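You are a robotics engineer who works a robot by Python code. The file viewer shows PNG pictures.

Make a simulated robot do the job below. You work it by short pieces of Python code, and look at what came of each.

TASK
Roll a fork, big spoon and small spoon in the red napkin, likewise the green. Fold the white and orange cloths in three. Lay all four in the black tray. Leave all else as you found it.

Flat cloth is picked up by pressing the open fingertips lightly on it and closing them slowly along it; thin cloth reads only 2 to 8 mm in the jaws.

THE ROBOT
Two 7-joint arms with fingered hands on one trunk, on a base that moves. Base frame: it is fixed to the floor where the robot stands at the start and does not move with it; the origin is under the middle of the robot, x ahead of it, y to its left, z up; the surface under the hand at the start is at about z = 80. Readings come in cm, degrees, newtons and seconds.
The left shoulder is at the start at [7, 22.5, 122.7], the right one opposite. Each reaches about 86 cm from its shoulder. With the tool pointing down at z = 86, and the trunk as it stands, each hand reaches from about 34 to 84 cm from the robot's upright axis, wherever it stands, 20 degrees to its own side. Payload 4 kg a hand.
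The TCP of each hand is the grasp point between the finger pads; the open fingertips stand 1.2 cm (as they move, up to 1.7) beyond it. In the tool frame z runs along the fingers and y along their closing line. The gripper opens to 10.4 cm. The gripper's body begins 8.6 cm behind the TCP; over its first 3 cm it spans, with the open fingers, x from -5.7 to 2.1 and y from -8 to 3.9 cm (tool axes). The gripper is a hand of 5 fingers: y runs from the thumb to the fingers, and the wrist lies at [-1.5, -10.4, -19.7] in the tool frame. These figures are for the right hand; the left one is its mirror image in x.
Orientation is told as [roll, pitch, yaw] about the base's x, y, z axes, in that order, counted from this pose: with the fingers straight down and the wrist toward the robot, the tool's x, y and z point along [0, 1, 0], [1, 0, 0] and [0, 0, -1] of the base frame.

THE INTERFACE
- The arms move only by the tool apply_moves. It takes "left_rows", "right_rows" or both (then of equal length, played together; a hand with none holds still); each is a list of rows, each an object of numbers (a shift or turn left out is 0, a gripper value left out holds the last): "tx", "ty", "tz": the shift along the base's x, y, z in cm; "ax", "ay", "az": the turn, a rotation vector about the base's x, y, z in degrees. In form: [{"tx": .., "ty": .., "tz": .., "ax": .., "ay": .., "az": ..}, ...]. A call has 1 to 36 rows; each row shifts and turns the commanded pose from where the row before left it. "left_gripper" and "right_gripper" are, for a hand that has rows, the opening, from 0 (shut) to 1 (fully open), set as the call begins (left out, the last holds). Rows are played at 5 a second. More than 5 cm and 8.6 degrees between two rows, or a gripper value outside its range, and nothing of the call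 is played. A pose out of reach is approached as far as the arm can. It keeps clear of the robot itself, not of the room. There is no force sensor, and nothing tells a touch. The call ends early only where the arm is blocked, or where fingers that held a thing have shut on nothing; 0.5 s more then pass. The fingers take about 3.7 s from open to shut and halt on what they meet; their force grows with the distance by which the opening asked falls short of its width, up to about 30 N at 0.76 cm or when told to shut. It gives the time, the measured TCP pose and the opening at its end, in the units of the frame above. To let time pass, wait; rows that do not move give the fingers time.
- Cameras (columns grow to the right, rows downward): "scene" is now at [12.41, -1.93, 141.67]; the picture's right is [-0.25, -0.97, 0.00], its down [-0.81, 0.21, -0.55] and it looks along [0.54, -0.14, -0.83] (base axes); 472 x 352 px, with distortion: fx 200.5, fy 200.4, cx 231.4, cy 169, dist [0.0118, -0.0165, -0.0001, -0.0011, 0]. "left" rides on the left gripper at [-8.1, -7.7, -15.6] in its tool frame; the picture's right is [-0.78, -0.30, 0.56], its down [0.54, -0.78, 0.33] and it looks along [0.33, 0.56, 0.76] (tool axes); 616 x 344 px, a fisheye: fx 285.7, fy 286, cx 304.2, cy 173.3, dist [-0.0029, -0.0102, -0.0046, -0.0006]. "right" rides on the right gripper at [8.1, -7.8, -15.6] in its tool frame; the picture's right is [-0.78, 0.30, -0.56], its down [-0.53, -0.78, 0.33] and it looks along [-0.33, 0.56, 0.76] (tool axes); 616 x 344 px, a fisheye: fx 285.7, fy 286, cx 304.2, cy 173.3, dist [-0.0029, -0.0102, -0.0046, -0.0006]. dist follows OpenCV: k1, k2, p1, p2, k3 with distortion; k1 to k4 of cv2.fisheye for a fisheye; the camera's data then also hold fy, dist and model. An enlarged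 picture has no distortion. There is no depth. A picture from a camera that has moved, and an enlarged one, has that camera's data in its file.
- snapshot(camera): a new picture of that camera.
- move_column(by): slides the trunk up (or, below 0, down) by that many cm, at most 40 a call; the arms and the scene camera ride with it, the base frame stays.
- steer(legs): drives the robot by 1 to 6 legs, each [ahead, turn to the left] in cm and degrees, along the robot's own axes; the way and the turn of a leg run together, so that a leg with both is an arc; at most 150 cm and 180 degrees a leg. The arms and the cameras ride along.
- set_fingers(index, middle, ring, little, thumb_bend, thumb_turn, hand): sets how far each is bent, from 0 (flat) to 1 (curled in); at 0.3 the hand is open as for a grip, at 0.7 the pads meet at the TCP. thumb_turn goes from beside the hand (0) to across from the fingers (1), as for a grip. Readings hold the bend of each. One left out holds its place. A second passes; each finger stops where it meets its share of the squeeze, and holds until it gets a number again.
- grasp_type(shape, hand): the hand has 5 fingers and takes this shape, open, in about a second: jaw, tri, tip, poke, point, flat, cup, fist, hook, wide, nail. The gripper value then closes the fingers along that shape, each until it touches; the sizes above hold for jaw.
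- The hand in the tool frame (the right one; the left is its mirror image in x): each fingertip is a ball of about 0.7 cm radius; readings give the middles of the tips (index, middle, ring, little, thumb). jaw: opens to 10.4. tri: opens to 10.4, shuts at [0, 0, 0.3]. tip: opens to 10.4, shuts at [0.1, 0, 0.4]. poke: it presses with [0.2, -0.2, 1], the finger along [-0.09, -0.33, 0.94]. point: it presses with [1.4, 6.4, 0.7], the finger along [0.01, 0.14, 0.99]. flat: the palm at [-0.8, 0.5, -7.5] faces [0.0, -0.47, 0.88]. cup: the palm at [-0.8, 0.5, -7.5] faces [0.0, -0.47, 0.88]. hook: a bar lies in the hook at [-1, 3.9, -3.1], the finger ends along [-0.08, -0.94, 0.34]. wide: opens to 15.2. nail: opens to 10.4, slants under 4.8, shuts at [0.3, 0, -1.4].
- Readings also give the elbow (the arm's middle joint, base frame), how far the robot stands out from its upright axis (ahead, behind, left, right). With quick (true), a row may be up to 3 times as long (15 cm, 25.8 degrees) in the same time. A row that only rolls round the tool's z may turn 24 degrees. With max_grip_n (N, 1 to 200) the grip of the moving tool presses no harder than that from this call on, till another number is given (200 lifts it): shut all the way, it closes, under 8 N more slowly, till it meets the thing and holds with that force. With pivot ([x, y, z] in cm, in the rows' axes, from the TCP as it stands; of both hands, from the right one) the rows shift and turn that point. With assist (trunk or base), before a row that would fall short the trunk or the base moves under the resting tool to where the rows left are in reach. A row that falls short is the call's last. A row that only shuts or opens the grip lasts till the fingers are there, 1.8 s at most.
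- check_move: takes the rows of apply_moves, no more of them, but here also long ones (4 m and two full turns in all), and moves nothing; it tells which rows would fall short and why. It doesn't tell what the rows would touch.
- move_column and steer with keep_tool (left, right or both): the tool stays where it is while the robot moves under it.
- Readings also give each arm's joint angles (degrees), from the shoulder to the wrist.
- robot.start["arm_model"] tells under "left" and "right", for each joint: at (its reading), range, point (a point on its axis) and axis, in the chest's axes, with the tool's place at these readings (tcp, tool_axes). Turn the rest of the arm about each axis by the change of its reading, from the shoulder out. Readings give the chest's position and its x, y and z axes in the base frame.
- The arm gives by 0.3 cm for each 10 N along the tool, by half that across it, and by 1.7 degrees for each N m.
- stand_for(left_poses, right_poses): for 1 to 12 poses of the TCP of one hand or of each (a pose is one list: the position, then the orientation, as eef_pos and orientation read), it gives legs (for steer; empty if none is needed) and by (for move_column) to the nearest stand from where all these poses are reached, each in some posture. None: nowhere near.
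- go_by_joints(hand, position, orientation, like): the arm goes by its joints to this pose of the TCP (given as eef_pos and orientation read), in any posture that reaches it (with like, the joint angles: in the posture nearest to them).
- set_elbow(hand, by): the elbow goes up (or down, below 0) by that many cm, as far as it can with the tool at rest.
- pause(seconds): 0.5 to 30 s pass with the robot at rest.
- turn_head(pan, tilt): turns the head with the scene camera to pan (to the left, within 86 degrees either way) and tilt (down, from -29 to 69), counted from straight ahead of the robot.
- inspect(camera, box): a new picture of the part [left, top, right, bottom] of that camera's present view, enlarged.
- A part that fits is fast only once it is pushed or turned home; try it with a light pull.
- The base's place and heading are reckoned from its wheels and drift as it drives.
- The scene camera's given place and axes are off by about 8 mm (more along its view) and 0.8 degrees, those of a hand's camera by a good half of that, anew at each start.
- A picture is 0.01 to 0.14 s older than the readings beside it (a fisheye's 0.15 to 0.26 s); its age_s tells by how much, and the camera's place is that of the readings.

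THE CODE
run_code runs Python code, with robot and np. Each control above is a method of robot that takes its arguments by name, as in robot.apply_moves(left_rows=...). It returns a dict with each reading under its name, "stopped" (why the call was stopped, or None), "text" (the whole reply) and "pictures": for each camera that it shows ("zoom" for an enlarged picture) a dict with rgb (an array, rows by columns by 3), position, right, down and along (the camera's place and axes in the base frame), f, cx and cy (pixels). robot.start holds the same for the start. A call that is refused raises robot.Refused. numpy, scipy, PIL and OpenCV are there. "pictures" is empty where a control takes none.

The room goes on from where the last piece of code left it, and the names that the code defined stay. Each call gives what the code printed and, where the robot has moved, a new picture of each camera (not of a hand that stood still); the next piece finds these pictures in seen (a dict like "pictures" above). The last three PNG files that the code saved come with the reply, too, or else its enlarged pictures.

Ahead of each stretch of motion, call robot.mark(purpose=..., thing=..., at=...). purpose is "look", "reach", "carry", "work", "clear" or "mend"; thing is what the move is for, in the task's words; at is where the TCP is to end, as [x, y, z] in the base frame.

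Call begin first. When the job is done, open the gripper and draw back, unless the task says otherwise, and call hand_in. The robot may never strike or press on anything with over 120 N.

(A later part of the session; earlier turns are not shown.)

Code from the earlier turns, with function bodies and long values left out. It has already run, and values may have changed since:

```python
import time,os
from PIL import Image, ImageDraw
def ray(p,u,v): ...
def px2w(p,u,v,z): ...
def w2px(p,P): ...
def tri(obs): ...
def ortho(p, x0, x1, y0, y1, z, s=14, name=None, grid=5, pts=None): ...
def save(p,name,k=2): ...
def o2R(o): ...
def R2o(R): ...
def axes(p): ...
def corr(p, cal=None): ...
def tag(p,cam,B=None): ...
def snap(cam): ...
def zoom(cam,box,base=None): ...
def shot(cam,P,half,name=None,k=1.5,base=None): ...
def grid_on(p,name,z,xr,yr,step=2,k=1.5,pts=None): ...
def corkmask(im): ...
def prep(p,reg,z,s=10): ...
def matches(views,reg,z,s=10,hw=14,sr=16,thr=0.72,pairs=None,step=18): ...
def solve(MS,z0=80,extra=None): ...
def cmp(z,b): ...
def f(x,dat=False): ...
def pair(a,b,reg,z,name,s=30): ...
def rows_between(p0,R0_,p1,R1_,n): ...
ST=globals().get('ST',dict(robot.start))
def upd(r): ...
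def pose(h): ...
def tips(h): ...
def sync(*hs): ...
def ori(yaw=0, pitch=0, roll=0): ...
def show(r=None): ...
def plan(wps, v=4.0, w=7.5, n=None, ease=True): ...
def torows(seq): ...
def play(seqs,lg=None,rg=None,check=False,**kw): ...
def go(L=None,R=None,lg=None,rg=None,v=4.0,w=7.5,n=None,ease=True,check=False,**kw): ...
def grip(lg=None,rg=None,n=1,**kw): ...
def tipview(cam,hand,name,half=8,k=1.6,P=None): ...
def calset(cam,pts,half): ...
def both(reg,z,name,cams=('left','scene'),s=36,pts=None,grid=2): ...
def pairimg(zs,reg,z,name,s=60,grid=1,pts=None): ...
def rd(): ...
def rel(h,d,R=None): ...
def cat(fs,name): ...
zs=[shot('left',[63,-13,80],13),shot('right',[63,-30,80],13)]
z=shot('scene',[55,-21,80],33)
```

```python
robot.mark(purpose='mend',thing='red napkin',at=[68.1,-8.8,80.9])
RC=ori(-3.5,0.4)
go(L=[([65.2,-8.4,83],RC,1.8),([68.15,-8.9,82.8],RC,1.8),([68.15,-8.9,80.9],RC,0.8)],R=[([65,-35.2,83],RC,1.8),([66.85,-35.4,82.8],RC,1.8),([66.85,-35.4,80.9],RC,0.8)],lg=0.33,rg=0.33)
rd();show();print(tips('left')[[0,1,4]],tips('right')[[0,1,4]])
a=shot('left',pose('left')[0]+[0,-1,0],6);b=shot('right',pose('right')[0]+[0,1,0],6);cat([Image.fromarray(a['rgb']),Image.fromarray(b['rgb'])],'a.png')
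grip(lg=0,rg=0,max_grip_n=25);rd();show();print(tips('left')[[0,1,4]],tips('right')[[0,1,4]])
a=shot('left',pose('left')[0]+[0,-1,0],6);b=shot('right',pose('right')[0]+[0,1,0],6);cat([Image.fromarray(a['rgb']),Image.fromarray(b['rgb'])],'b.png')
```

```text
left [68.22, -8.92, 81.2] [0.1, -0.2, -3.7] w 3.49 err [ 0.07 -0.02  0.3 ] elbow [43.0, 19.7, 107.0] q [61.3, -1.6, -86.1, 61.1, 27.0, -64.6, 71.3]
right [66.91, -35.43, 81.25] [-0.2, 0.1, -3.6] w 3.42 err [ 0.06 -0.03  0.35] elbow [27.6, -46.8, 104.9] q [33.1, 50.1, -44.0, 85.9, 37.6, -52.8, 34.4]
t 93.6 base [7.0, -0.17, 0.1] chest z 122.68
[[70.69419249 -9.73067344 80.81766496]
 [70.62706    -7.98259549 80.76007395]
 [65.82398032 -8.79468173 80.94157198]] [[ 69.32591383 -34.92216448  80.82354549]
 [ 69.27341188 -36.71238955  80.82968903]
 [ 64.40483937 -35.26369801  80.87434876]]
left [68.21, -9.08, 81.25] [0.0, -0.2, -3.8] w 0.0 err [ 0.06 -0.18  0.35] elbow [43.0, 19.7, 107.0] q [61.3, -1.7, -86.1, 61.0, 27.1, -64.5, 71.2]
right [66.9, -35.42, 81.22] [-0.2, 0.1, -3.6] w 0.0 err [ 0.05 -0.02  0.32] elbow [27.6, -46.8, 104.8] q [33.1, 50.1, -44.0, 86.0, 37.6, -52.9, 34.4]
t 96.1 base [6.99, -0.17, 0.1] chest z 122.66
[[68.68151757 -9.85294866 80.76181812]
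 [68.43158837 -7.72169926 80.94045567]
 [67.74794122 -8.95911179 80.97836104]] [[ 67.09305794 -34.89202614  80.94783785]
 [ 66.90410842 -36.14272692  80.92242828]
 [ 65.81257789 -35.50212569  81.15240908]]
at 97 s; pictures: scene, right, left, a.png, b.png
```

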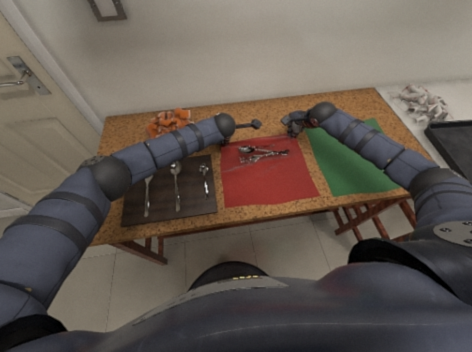

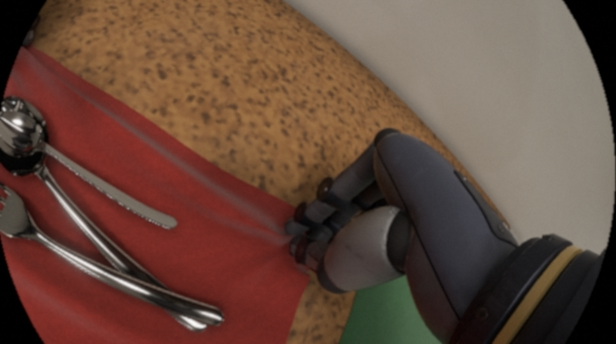

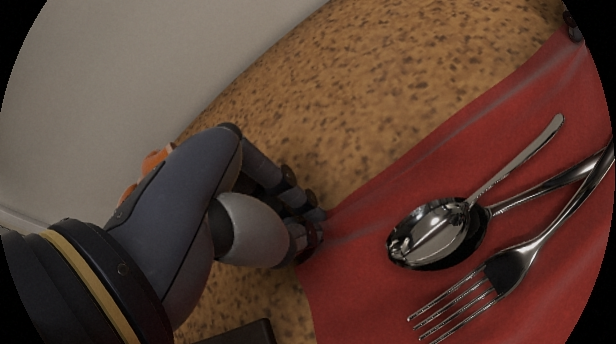

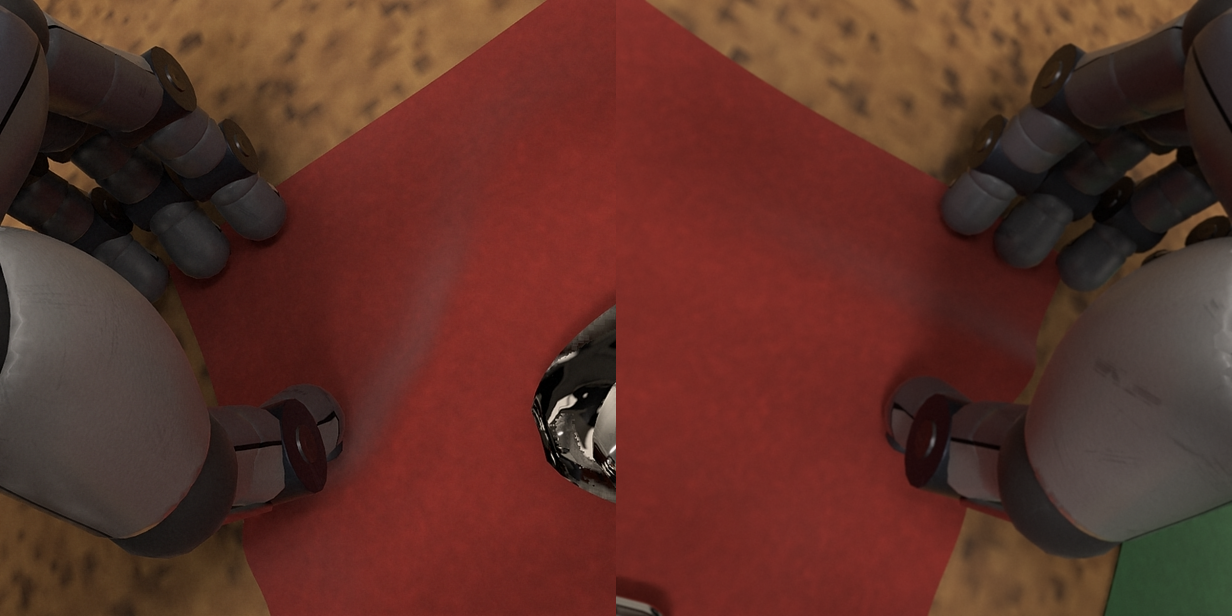

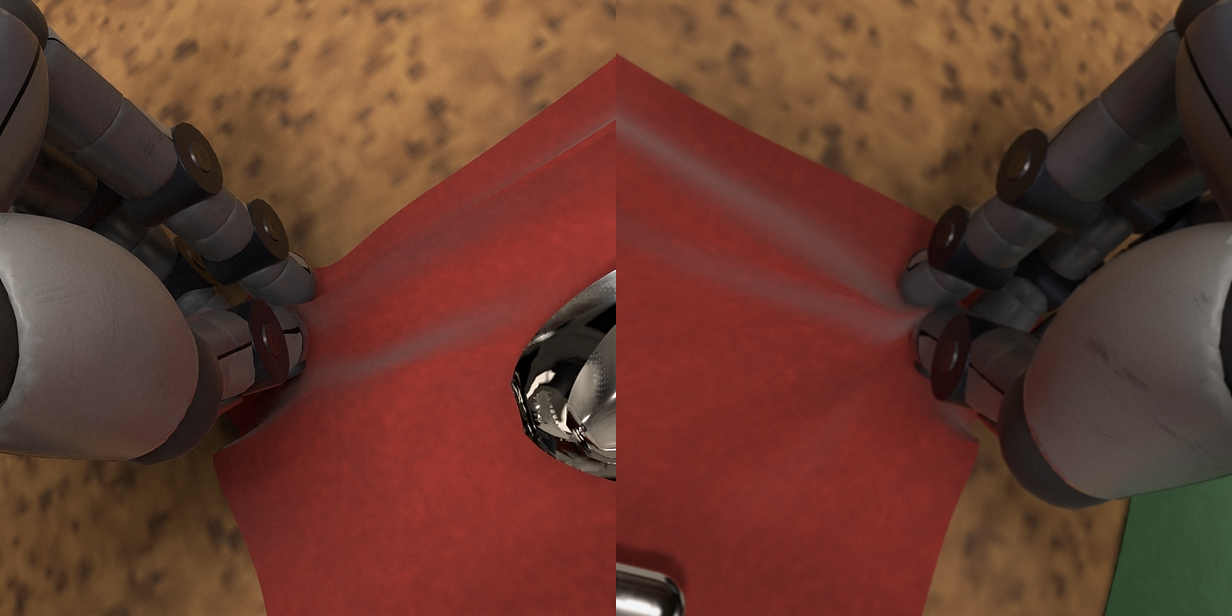

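```python
robot.mark(purpose='work',thing='red napkin',at=[67.5,-9,84.2])
go(L=[([67.6,-9.0,84.2],ori(-3.5,-6),0.9)],R=[([66.4,-35.4,84.2],ori(-3.5,-6),0.9)]);rd();show();print(ST['left_fingertips'],ST['right_fingertips'])
def look(nameA='a.png',nameB='b.png',hh=7,P=None,sh=26):
    a=shot('left',pose('left')[0]+[0,-1,0],hh);b=shot('right',pose('right')[0]+[0,1,0],hh);cat([Image.fromarray(a['rgb']),Image.fromarray(b['rgb'])],nameA)
    return a,b,shot('scene',P if P is not None else (pose('left')[0]+pose('right')[0])/2-[5,0,0],sh,nameB,2.4)
look();
```

```text
left [67.62, -9.03, 84.14] [0.1, -5.7, -3.7] w 0.0 err [ 0.02 -0.03 -0.06] elbow [43.4, 21.5, 107.6] q [62.9, 1.5, -87.9, 70.9, 21.9, -68.9, 77.6]
right [66.46, -35.39, 84.19] [0.0, -6.0, -3.5] w 0.0 err [ 0.06  0.01 -0.01] elbow [25.5, -48.4, 105.6] q [29.3, 54.2, -41.1, 94.2, 32.6, -50.7, 40.3]
t 98.1 base [6.99, -0.17, 0.1] chest z 122.63
[[-0.67, 0.49, 0.42], [1.37, 0.13, 0.31], [2.79, 0.04, -0.01], [4.29, 0.15, -1.2], [0.09, -0.47, 0.27]] [[0.63, -0.01, 0.26], [-1.34, -0.01, 0.41], [-2.81, -0.14, 0.02], [-4.26, 0.15, -1.29], [-0.16, -0.98, 0.06]]
at 98 s; pictures: scene, right, left, a.png, b.png
```

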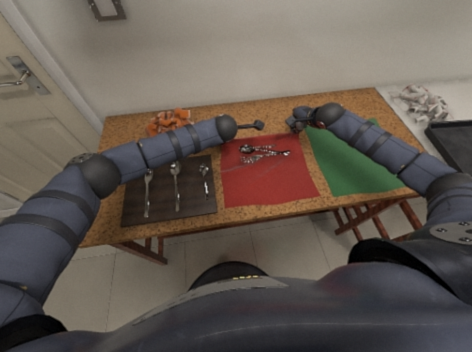

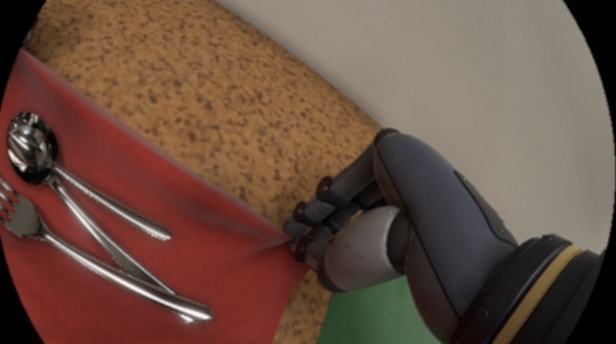

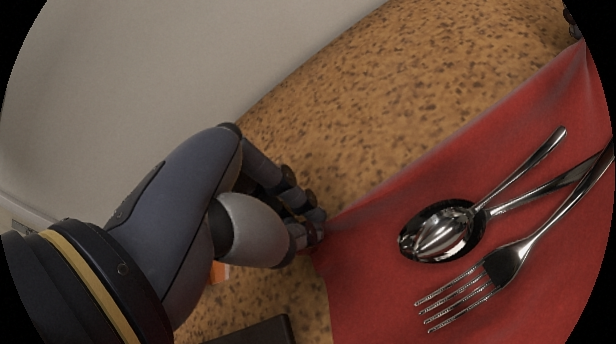

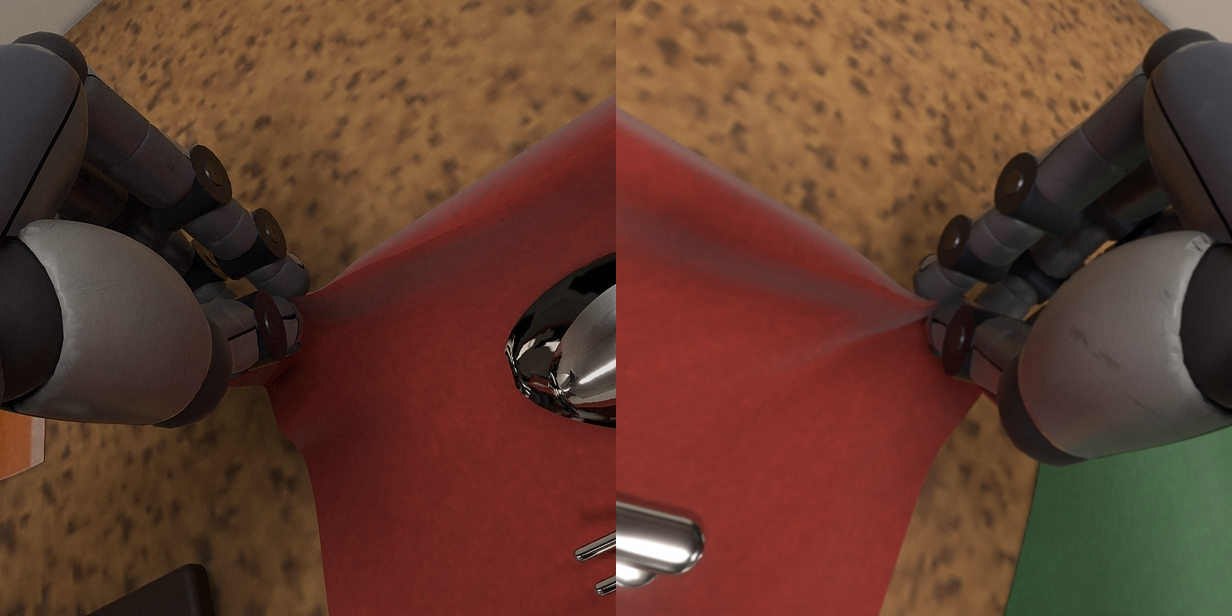

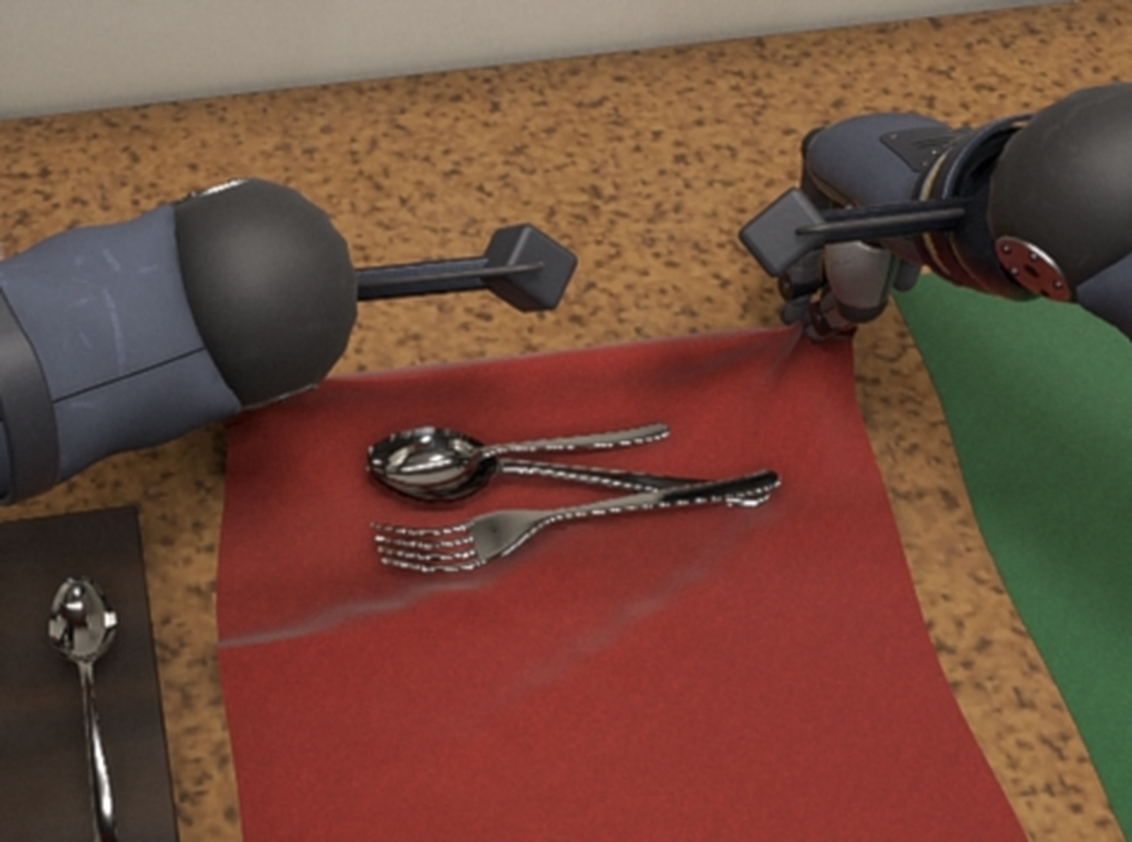

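```python
robot.mark(purpose='work',thing='red napkin',at=[60.5,-8.6,85.6])
go(L=[([64.8,-8.85,85.7],ori(-3.5,-20),1.2),([60.7,-8.6,85.8],ori(-3.5,-36),1.2)],R=[([63.5,-35.2,85.4],ori(-3.5,-20),1.2),([59.3,-34.95,85.2],ori(-3.5,-36),1.2)],w=5);rd();show()
look(hh=10,P=[57,-21,82]);
```

```text
left [60.66, -8.67, 85.79] [-0.3, -35.7, -3.6] w 0.0 err [-0.04 -0.07 -0.01] elbow [41.0, 24.3, 103.6] q [55.4, 6.1, -102.3, 91.8, -19.0, -85.8, 102.1]
right [59.31, -34.96, 85.17] [0.1, -35.7, -3.5] w 0.0 err [ 0.01 -0.01 -0.03] elbow [11.3, -47.4, 101.2] q [-12.9, 50.0, -14.7, 111.4, -27.9, -29.9, 77.0]
t 100.3 base [7.0, -0.17, 0.1] chest z 122.66
at 100 s; pictures: scene, right, left, a.png, b.png
```

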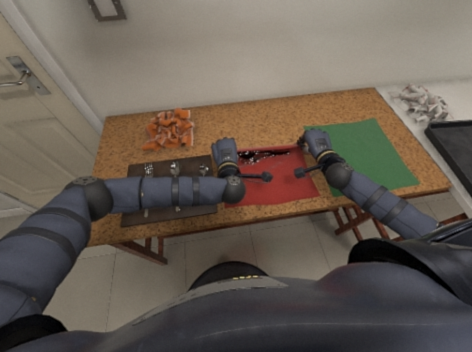

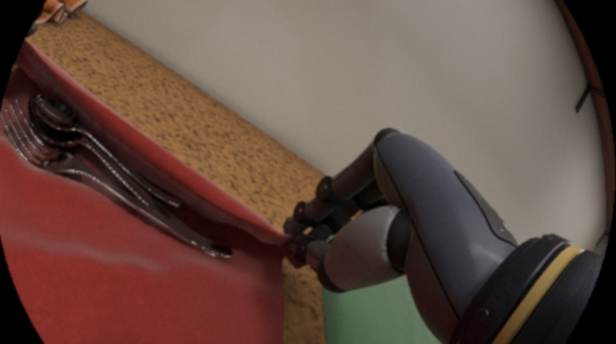

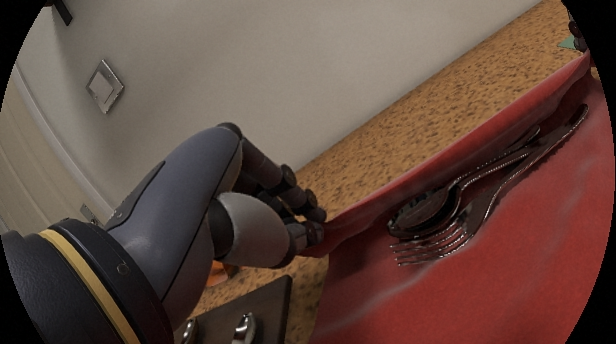

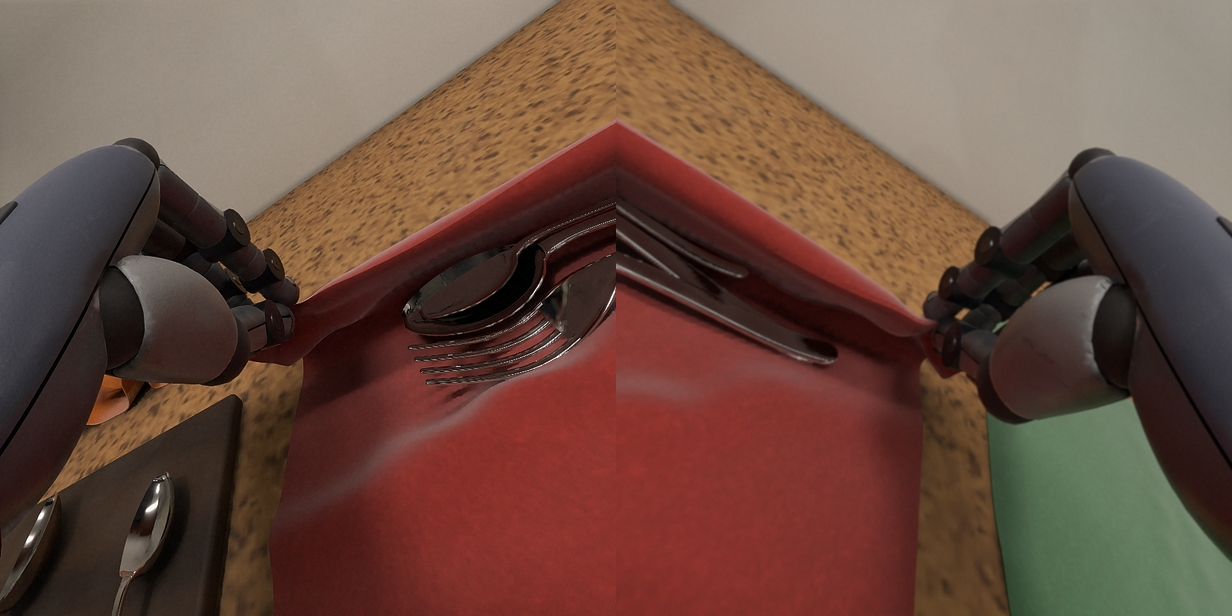

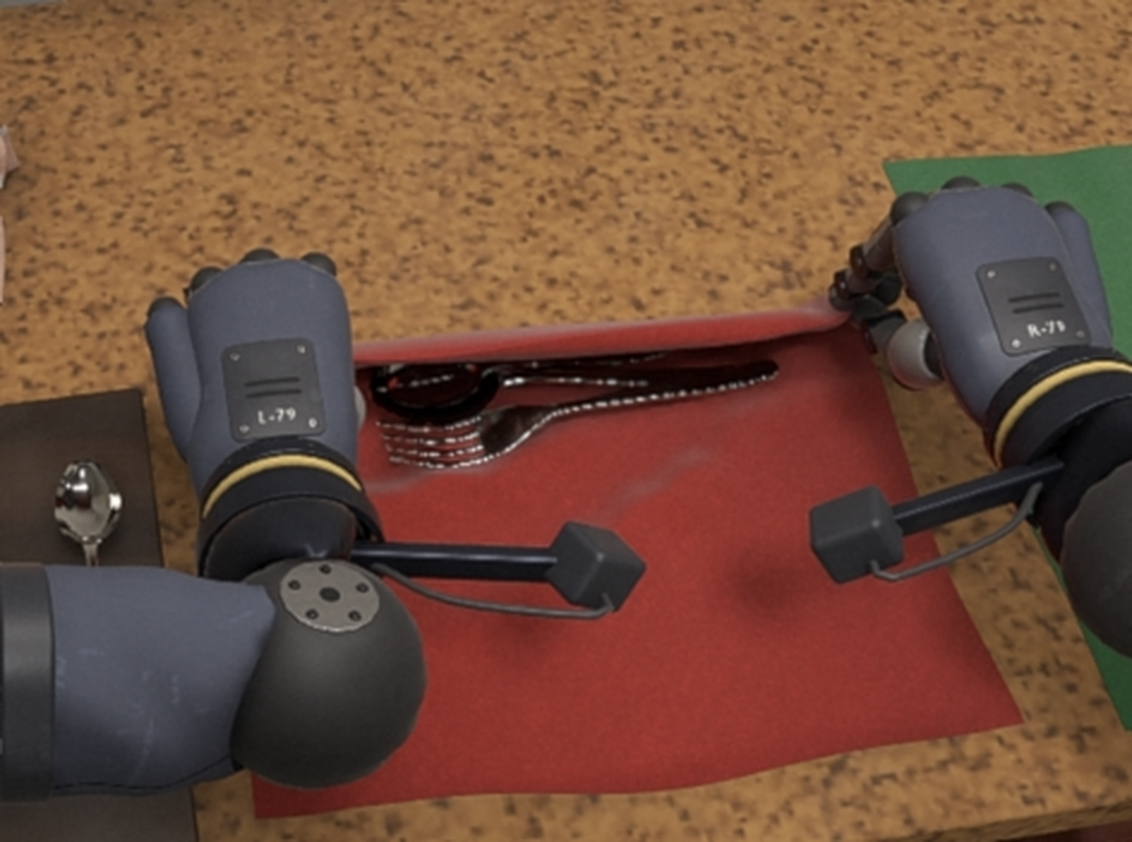

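```python
Lw=[([57.2,-8.4,85.0],ori(-3.5,-46),1.1),([54.6,-8.25,83.0],ori(-3.5,-50),1.1)];Rw=[([56.0,-34.75,84.3],ori(-3.5,-46),1.1),([53.6,-34.6,82.8],ori(-3.5,-50),1.1)]
go(L=Lw,R=Rw,w=5,check=True)
go(L=Lw,R=Rw,w=5);rd();show()
look(hh=10,P=[55,-21,82]);
```

```text
8 rows: every row is in reach
left fingertips at the last pose, as now bent (base frame): [[55.3, -8.9, 83.1], [55.0, -7.0, 82.9], [54.8, -5.5, 83.0], [54.1, -3.9, 83.9], [54.5, -8.2, 82.4]]
right fingertips at the last pose, as now bent (base frame): [[53.9, -33.9, 82.6], [53.8, -35.9, 82.5], [53.4, -37.4, 82.7], [52.5, -38.9, 83.6], [53.1, -34.8, 82.0]]
left [54.63, -8.29, 82.97] [-0.2, -49.7, -3.4] w 0.0 err [ 0.03 -0.04 -0.03] elbow [37.0, 23.3, 99.0] q [45.3, 4.4, -110.6, 88.7, -41.6, -95.7, 109.0]
right [53.66, -34.58, 82.77] [0.2, -50.1, -3.8] w 0.0 err [ 0.06  0.02 -0.03] elbow [2.2, -26.3, 92.1] q [-24.7, 5.5, 17.8, 107.1, -67.3, 11.6, 78.9]
t 102.3 base [6.99, -0.17, 0.1] chest z 122.68
at 103 s; pictures: scene, right, left, a.png, b.png
```

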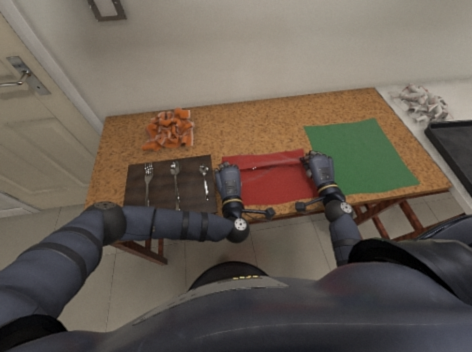

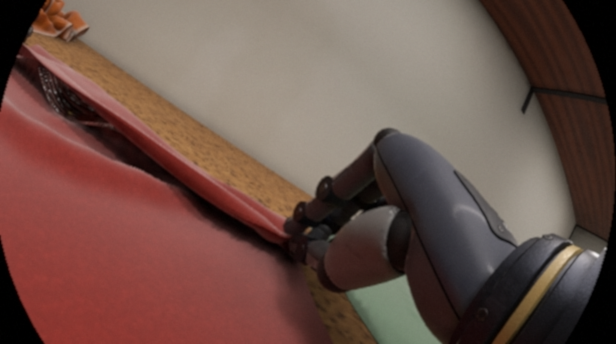

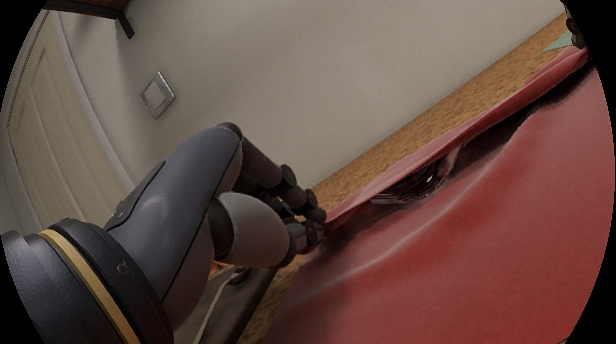

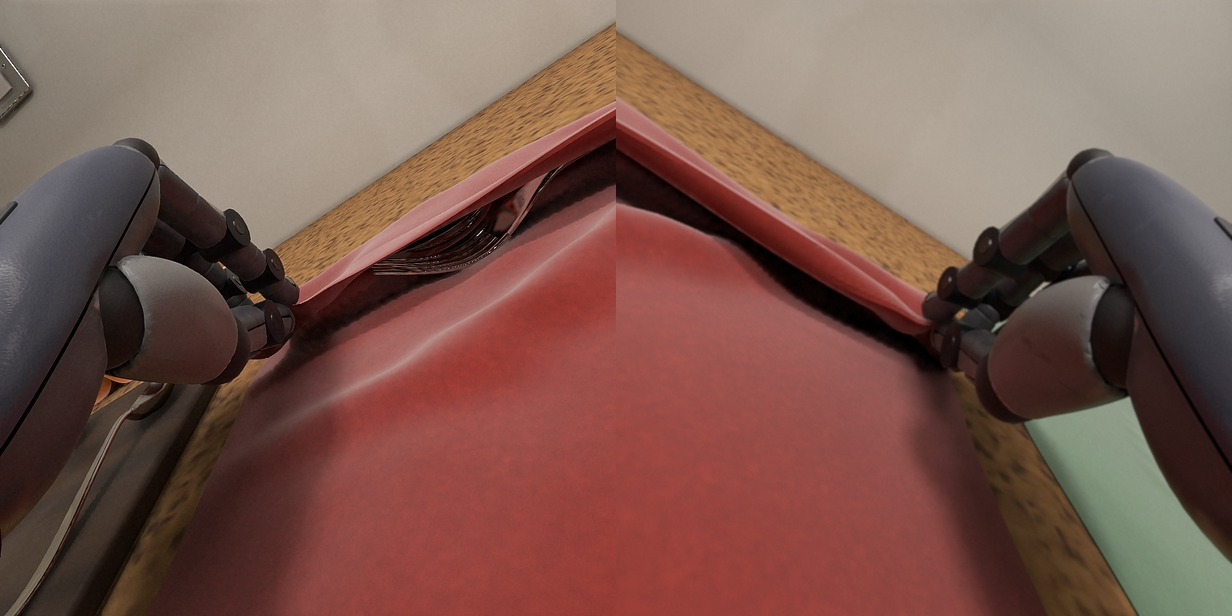

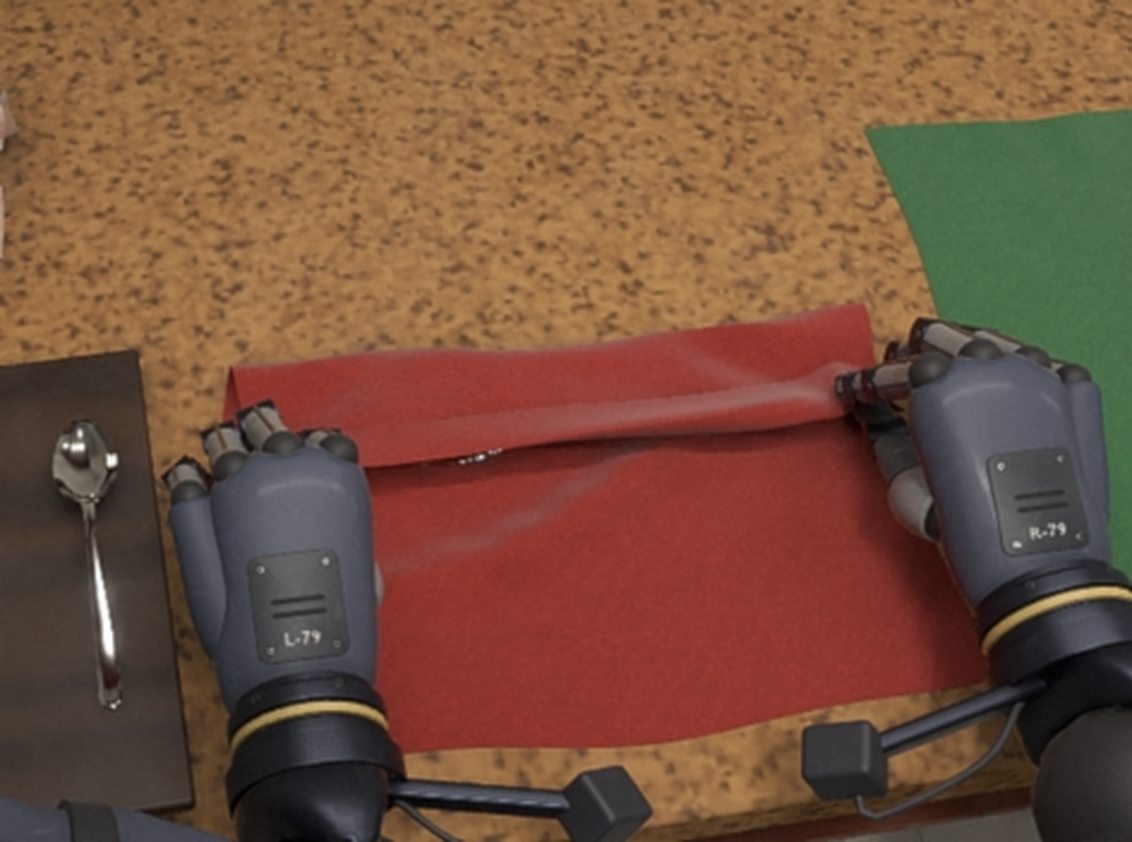

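```python
robot.mark(purpose='clear',thing='red napkin',at=[50,-8,85])
grip(lg=0.15,rg=0.15)
go(L=[([51.2,-8.05,83.0],ori(-3.5,-50),1.0),([49.5,-7,86],ori(-8,-44),2)],R=[([50.2,-34.4,82.9],ori(-3.5,-50),1.0),([48.5,-34,86],ori(-3.5,-44),2)]);rd();show()
look(hh=12,P=[55,-21,82]);
```

```text
left [49.48, -6.95, 85.98] [-0.1, -43.8, -8.0] w 1.7 err [-0.02  0.05 -0.02] elbow [35.0, 27.5, 97.6] q [40.8, 11.9, -105.0, 106.4, -43.8, -94.9, 96.6]
right [48.53, -33.99, 85.99] [0.0, -44.0, -3.4] w 1.68 err [ 0.03  0.01 -0.01] elbow [-2.8, -38.6, 99.4] q [-40.1, 28.9, 6.8, 121.9, -61.1, -13.1, 89.9]
t 105.8 base [7.0, -0.17, 0.1] chest z 122.7
at 106 s; pictures: scene, right, left, a.png, b.png
```

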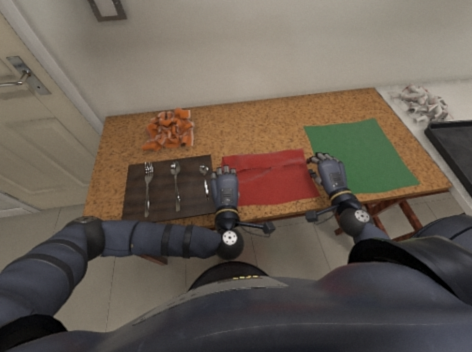

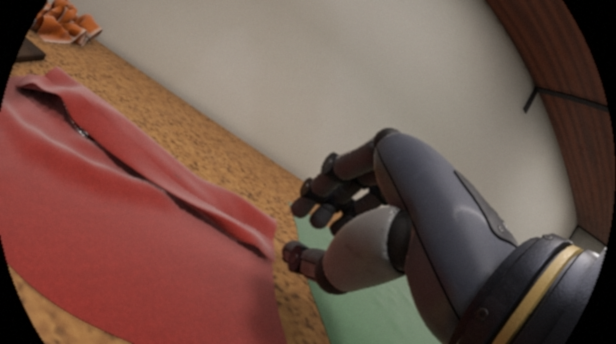

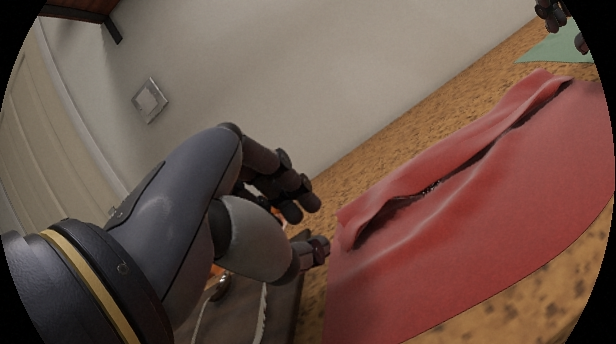

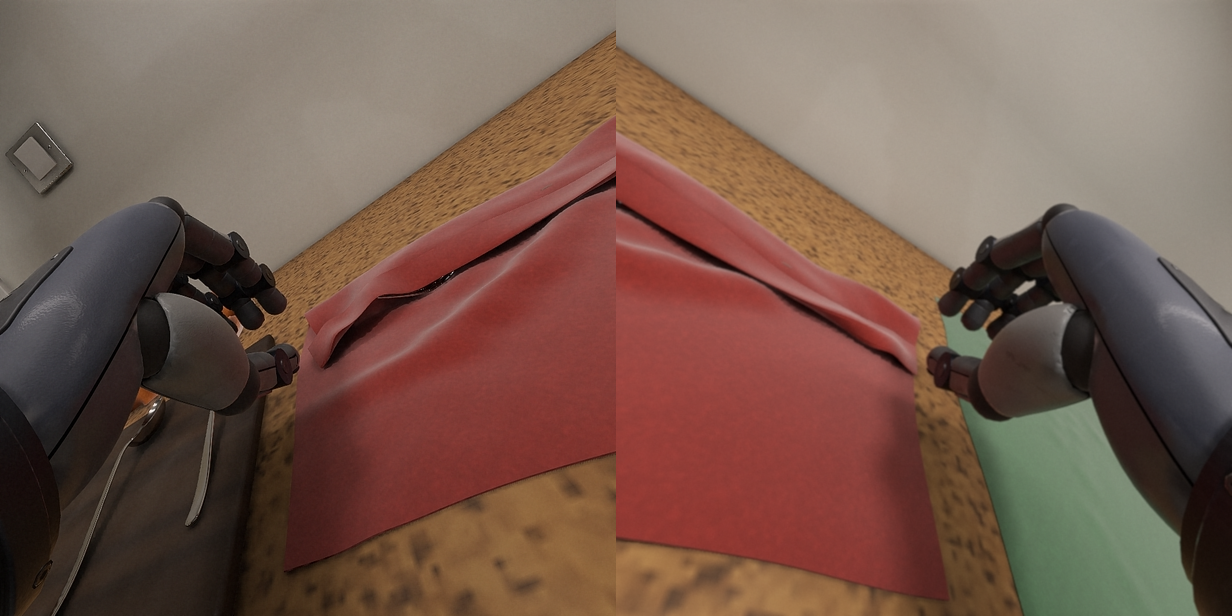

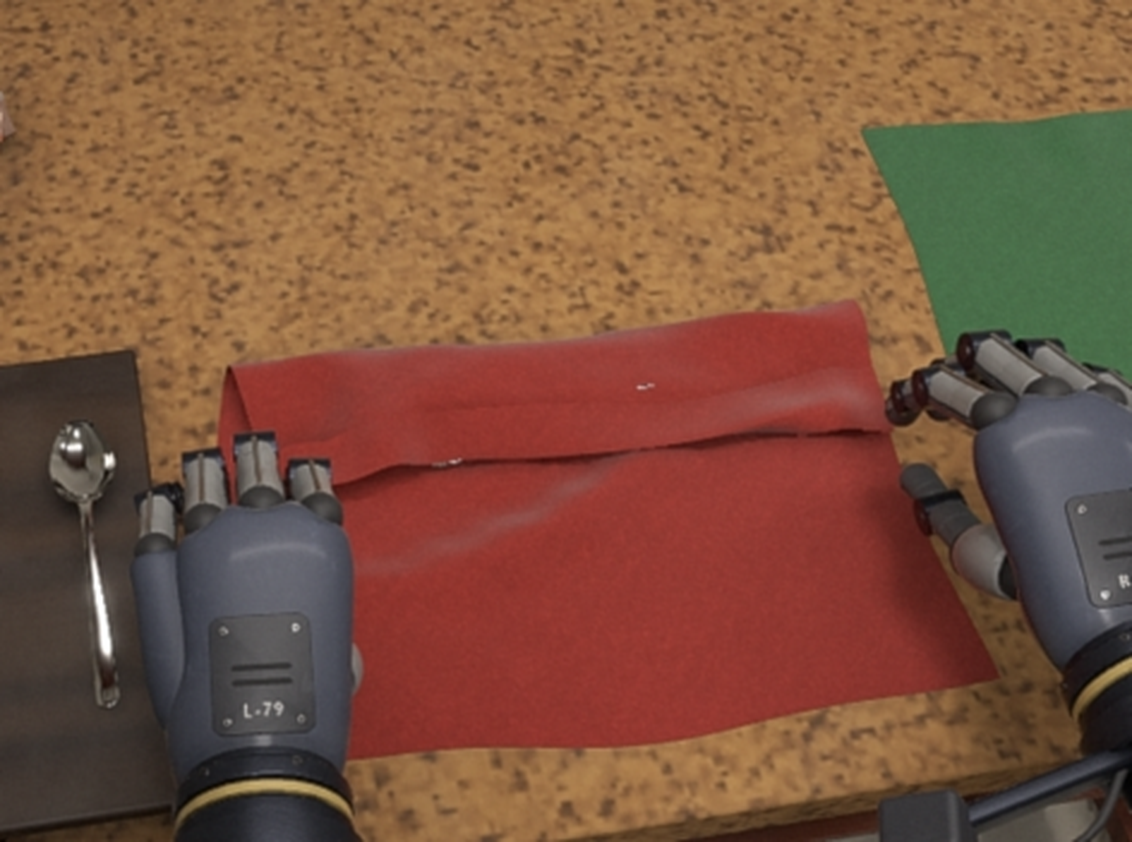

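```python
z=shot('scene',[57,-27,81],10,'a.png',2.4)
z2=shot('scene',[55,-21,81],26);ortho(z2,36,66,-42,0,81.5,s=28,name='b.png',grid=2)
zl=shot('left',[55,-13,81.5],7);zr=shot('right',[55,-28,81.5],8);cat([Image.fromarray(zl['rgb']),Image.fromarray(zr['rgb'])],'c.png')
```

```text
at 106 s; pictures: a.png, b.png, c.png
```

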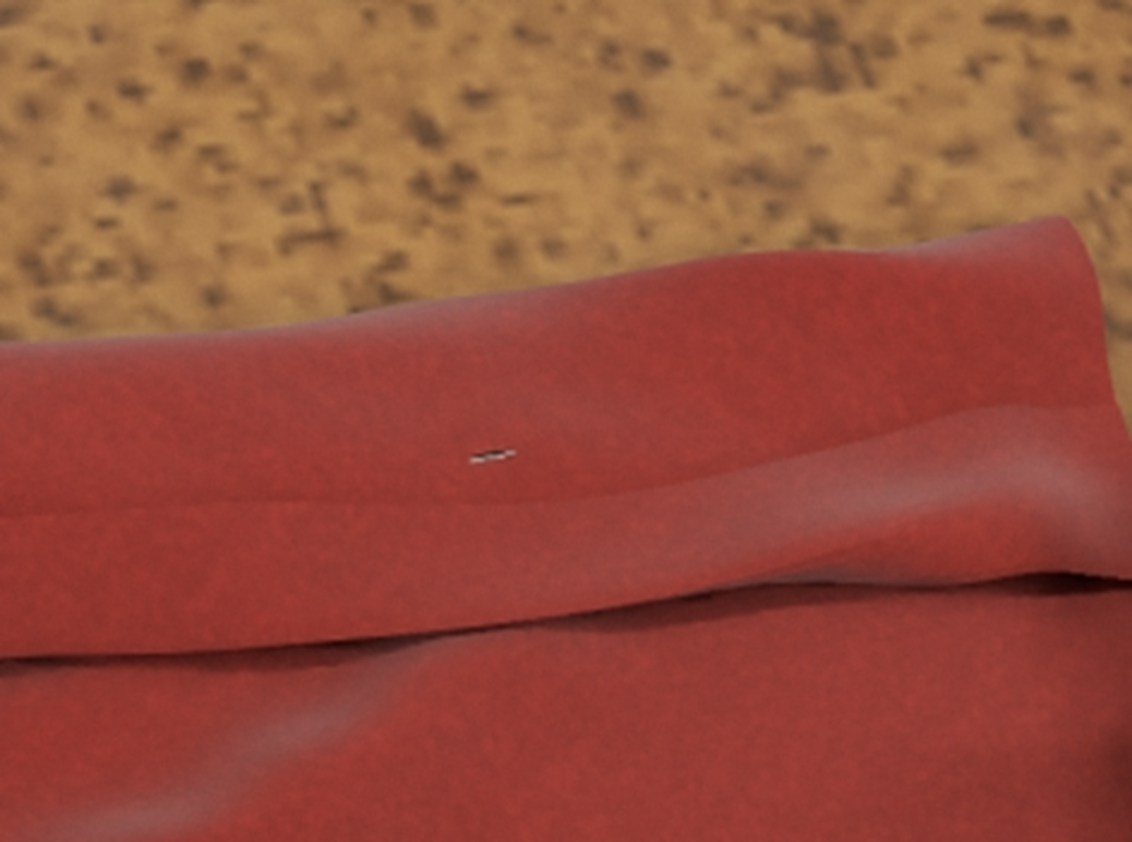

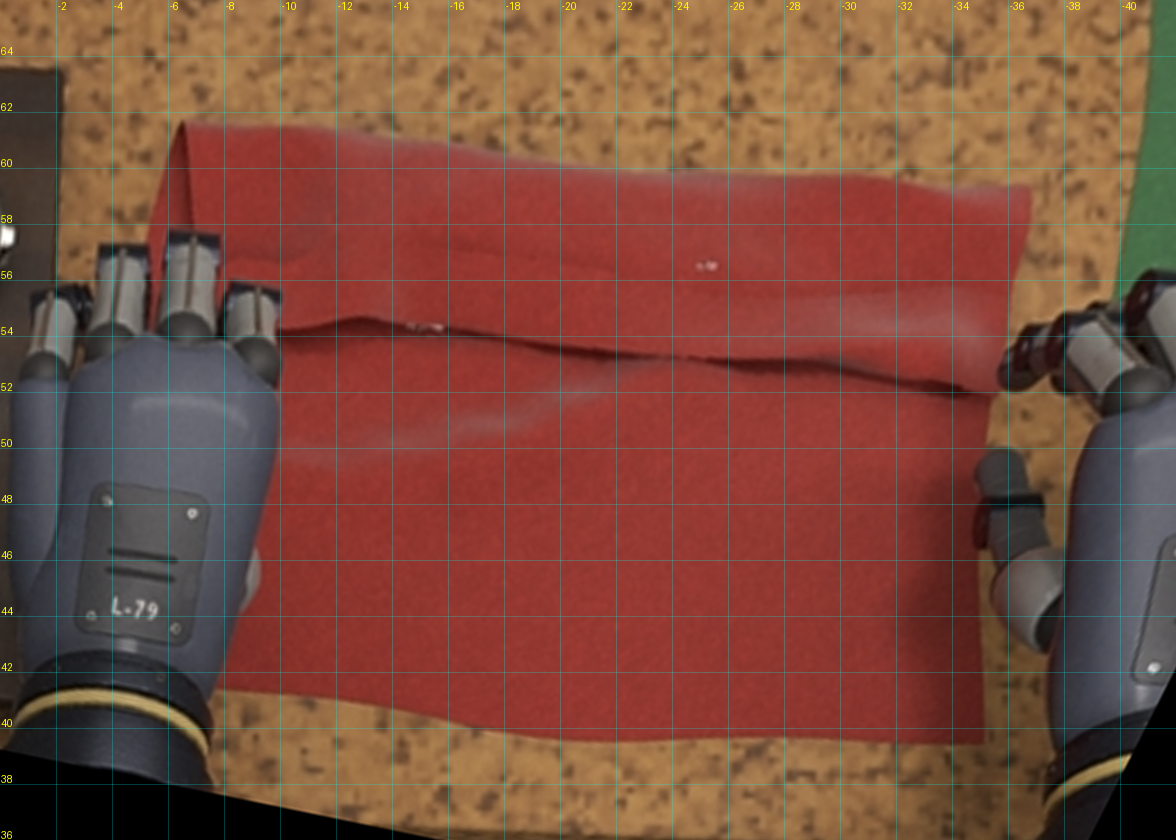

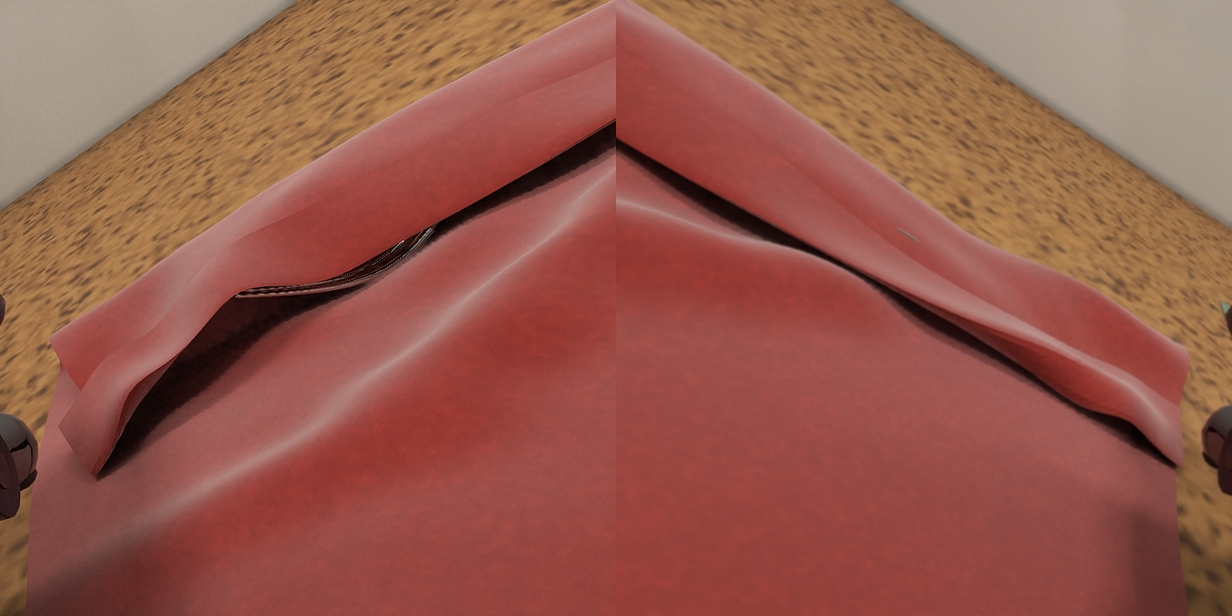

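```python
robot.mark(purpose='reach',thing='red napkin',at=[57.5,-21.5,81.4])
YW=-4.0
Lw=[([52,0,88],ori(-30,-42)),([57,5,88],ori(-62,-40))]
Rw=[([53,-27,86.5],ori(YW,-22)),([57.5,-21.5,84.8],ori(YW,1))]
go(L=Lw,R=Rw,check=True)
go(L=Lw,R=Rw,rg=0.5);rd();show()
go(R=[([57.5,-21.5,81.4],ori(YW,1)),([56.5,-21.5,83.2],ori(YW,-28)),([54.5,-21.4,83.2],ori(YW,-56))],check=True)
a=shot('left',[57,-17,81.5],12);b=shot('right',[57,-20,81.5],9);cat([Image.fromarray(a['rgb']),Image.fromarray(b['rgb'])],'a.png')
```

```text
9 rows: every row is in reach
left fingertips at the last pose, as now bent (base frame): [[57.1, 3.5, 88.6], [58.6, 4.3, 88.6], [60.0, 5.3, 89.0], [61.0, 6.5, 90.0], [56.5, 5.9, 86.7]]
right fingertips at the last pose, as now bent (base frame): [[59.0, -21.0, 84.3], [58.9, -22.7, 84.3], [58.9, -24.4, 84.7], [58.9, -25.9, 85.9], [55.9, -21.4, 84.5]]
left [57.05, 4.99, 87.98] [-0.3, -40.0, -61.8] w 1.7 err [ 0.05 -0.01 -0.02] elbow [38.6, 44.1, 117.8] q [82.0, 43.1, -130.1, 101.8, -97.3, -29.9, 171.1]
right [57.55, -21.55, 84.75] [-0.2, 0.9, -4.0] w 5.12 err [ 0.05 -0.05 -0.05] elbow [24.3, -42.0, 97.9] q [18.6, 38.4, -33.7, 115.2, 17.5, -80.0, 45.9]
t 108.7 base [7.0, -0.17, 0.1] chest z 122.57
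10 rows: every row is in reach
right fingertips at the last pose, as now bent (base frame): [[56.7, -21.0, 85.7], [56.6, -22.7, 85.7], [56.2, -24.3, 85.9], [55.2, -25.8, 86.7], [52.9, -21.3, 80.2]]
at 109 s; pictures: scene, right, left, a.png
```

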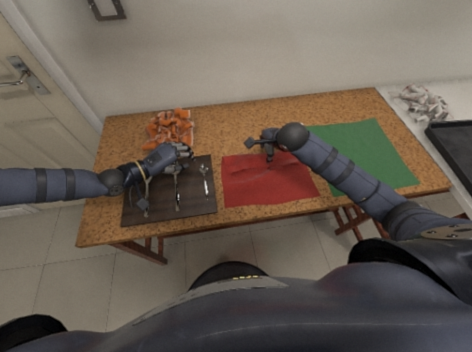

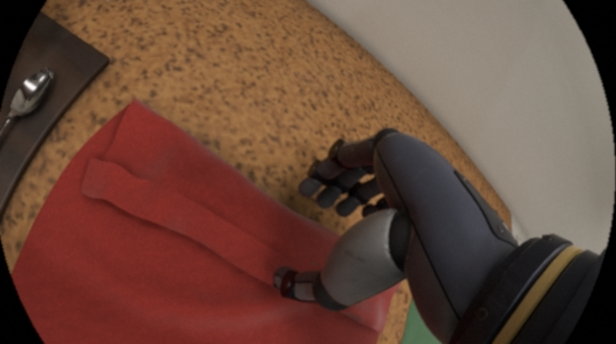

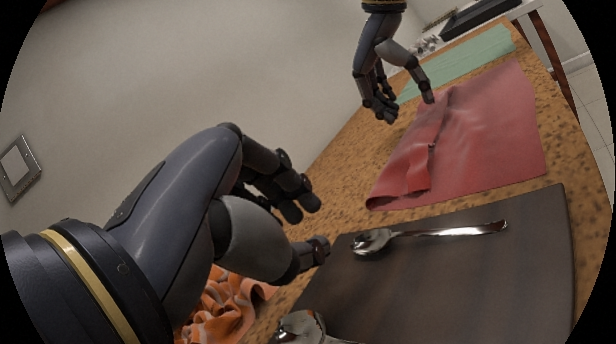

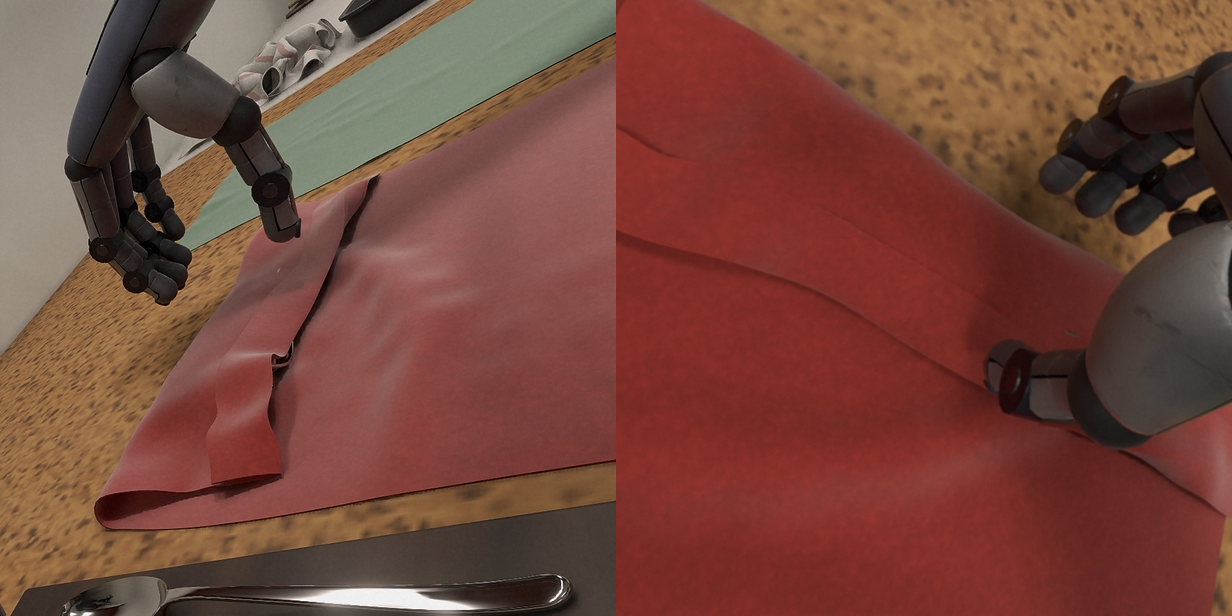

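```python
go(R=[([57.5,-21.5,81.45],ori(YW,1),1.0)]);rd();show()
a=shot('left',[57,-19,81.5],9)
grip(rg=0,max_grip_n=10);time.sleep(1);rd();show();print(ST['right_fingertips'])
b=shot('left',[57,-19,81.5],9);cat([Image.fromarray(a['rgb']),Image.fromarray(b['rgb'])],'a.png')
shot('right',[57,-18,81.5],10,'b.png');
```

```text
left [57.07, 4.96, 87.95] [-0.3, -40.0, -61.8] w 1.7 err [ 0.07 -0.04 -0.05] elbow [38.6, 44.1, 117.8] q [81.9, 43.1, -130.0, 101.7, -97.3, -29.9, 171.1]
right [57.51, -21.53, 81.4] [-0.2, 0.8, -4.0] w 5.13 err [ 0.01 -0.03 -0.05] elbow [23.3, -41.5, 97.2] q [16.1, 37.4, -34.8, 111.5, 14.5, -74.9, 46.2]
t 110.6 base [6.99, -0.17, 0.1] chest z 122.57
left [57.05, 4.95, 87.96] [-0.3, -40.0, -61.8] w 1.7 err [ 0.05 -0.05 -0.04] elbow [38.7, 44.1, 117.8] q [81.9, 43.1, -130.0, 101.7, -97.3, -29.9, 171.1]
right [57.47, -21.52, 81.43] [-0.2, 0.9, -4.0] w 0.0 err [-0.03 -0.02 -0.02] elbow [23.3, -41.5, 97.2] q [16.1, 37.4, -34.8, 111.6, 14.6, -75.0, 46.2]
t 113.5 base [6.99, -0.17, 0.1] chest z 122.57
[[0.54, 0.66, 0.5], [-0.98, 0.56, 0.33], [-2.83, 0.24, 0.08], [-4.23, 0.25, -1.24], [-0.03, -0.99, 0.28]]
at 118 s; pictures: scene, right, a.png, b.png
```

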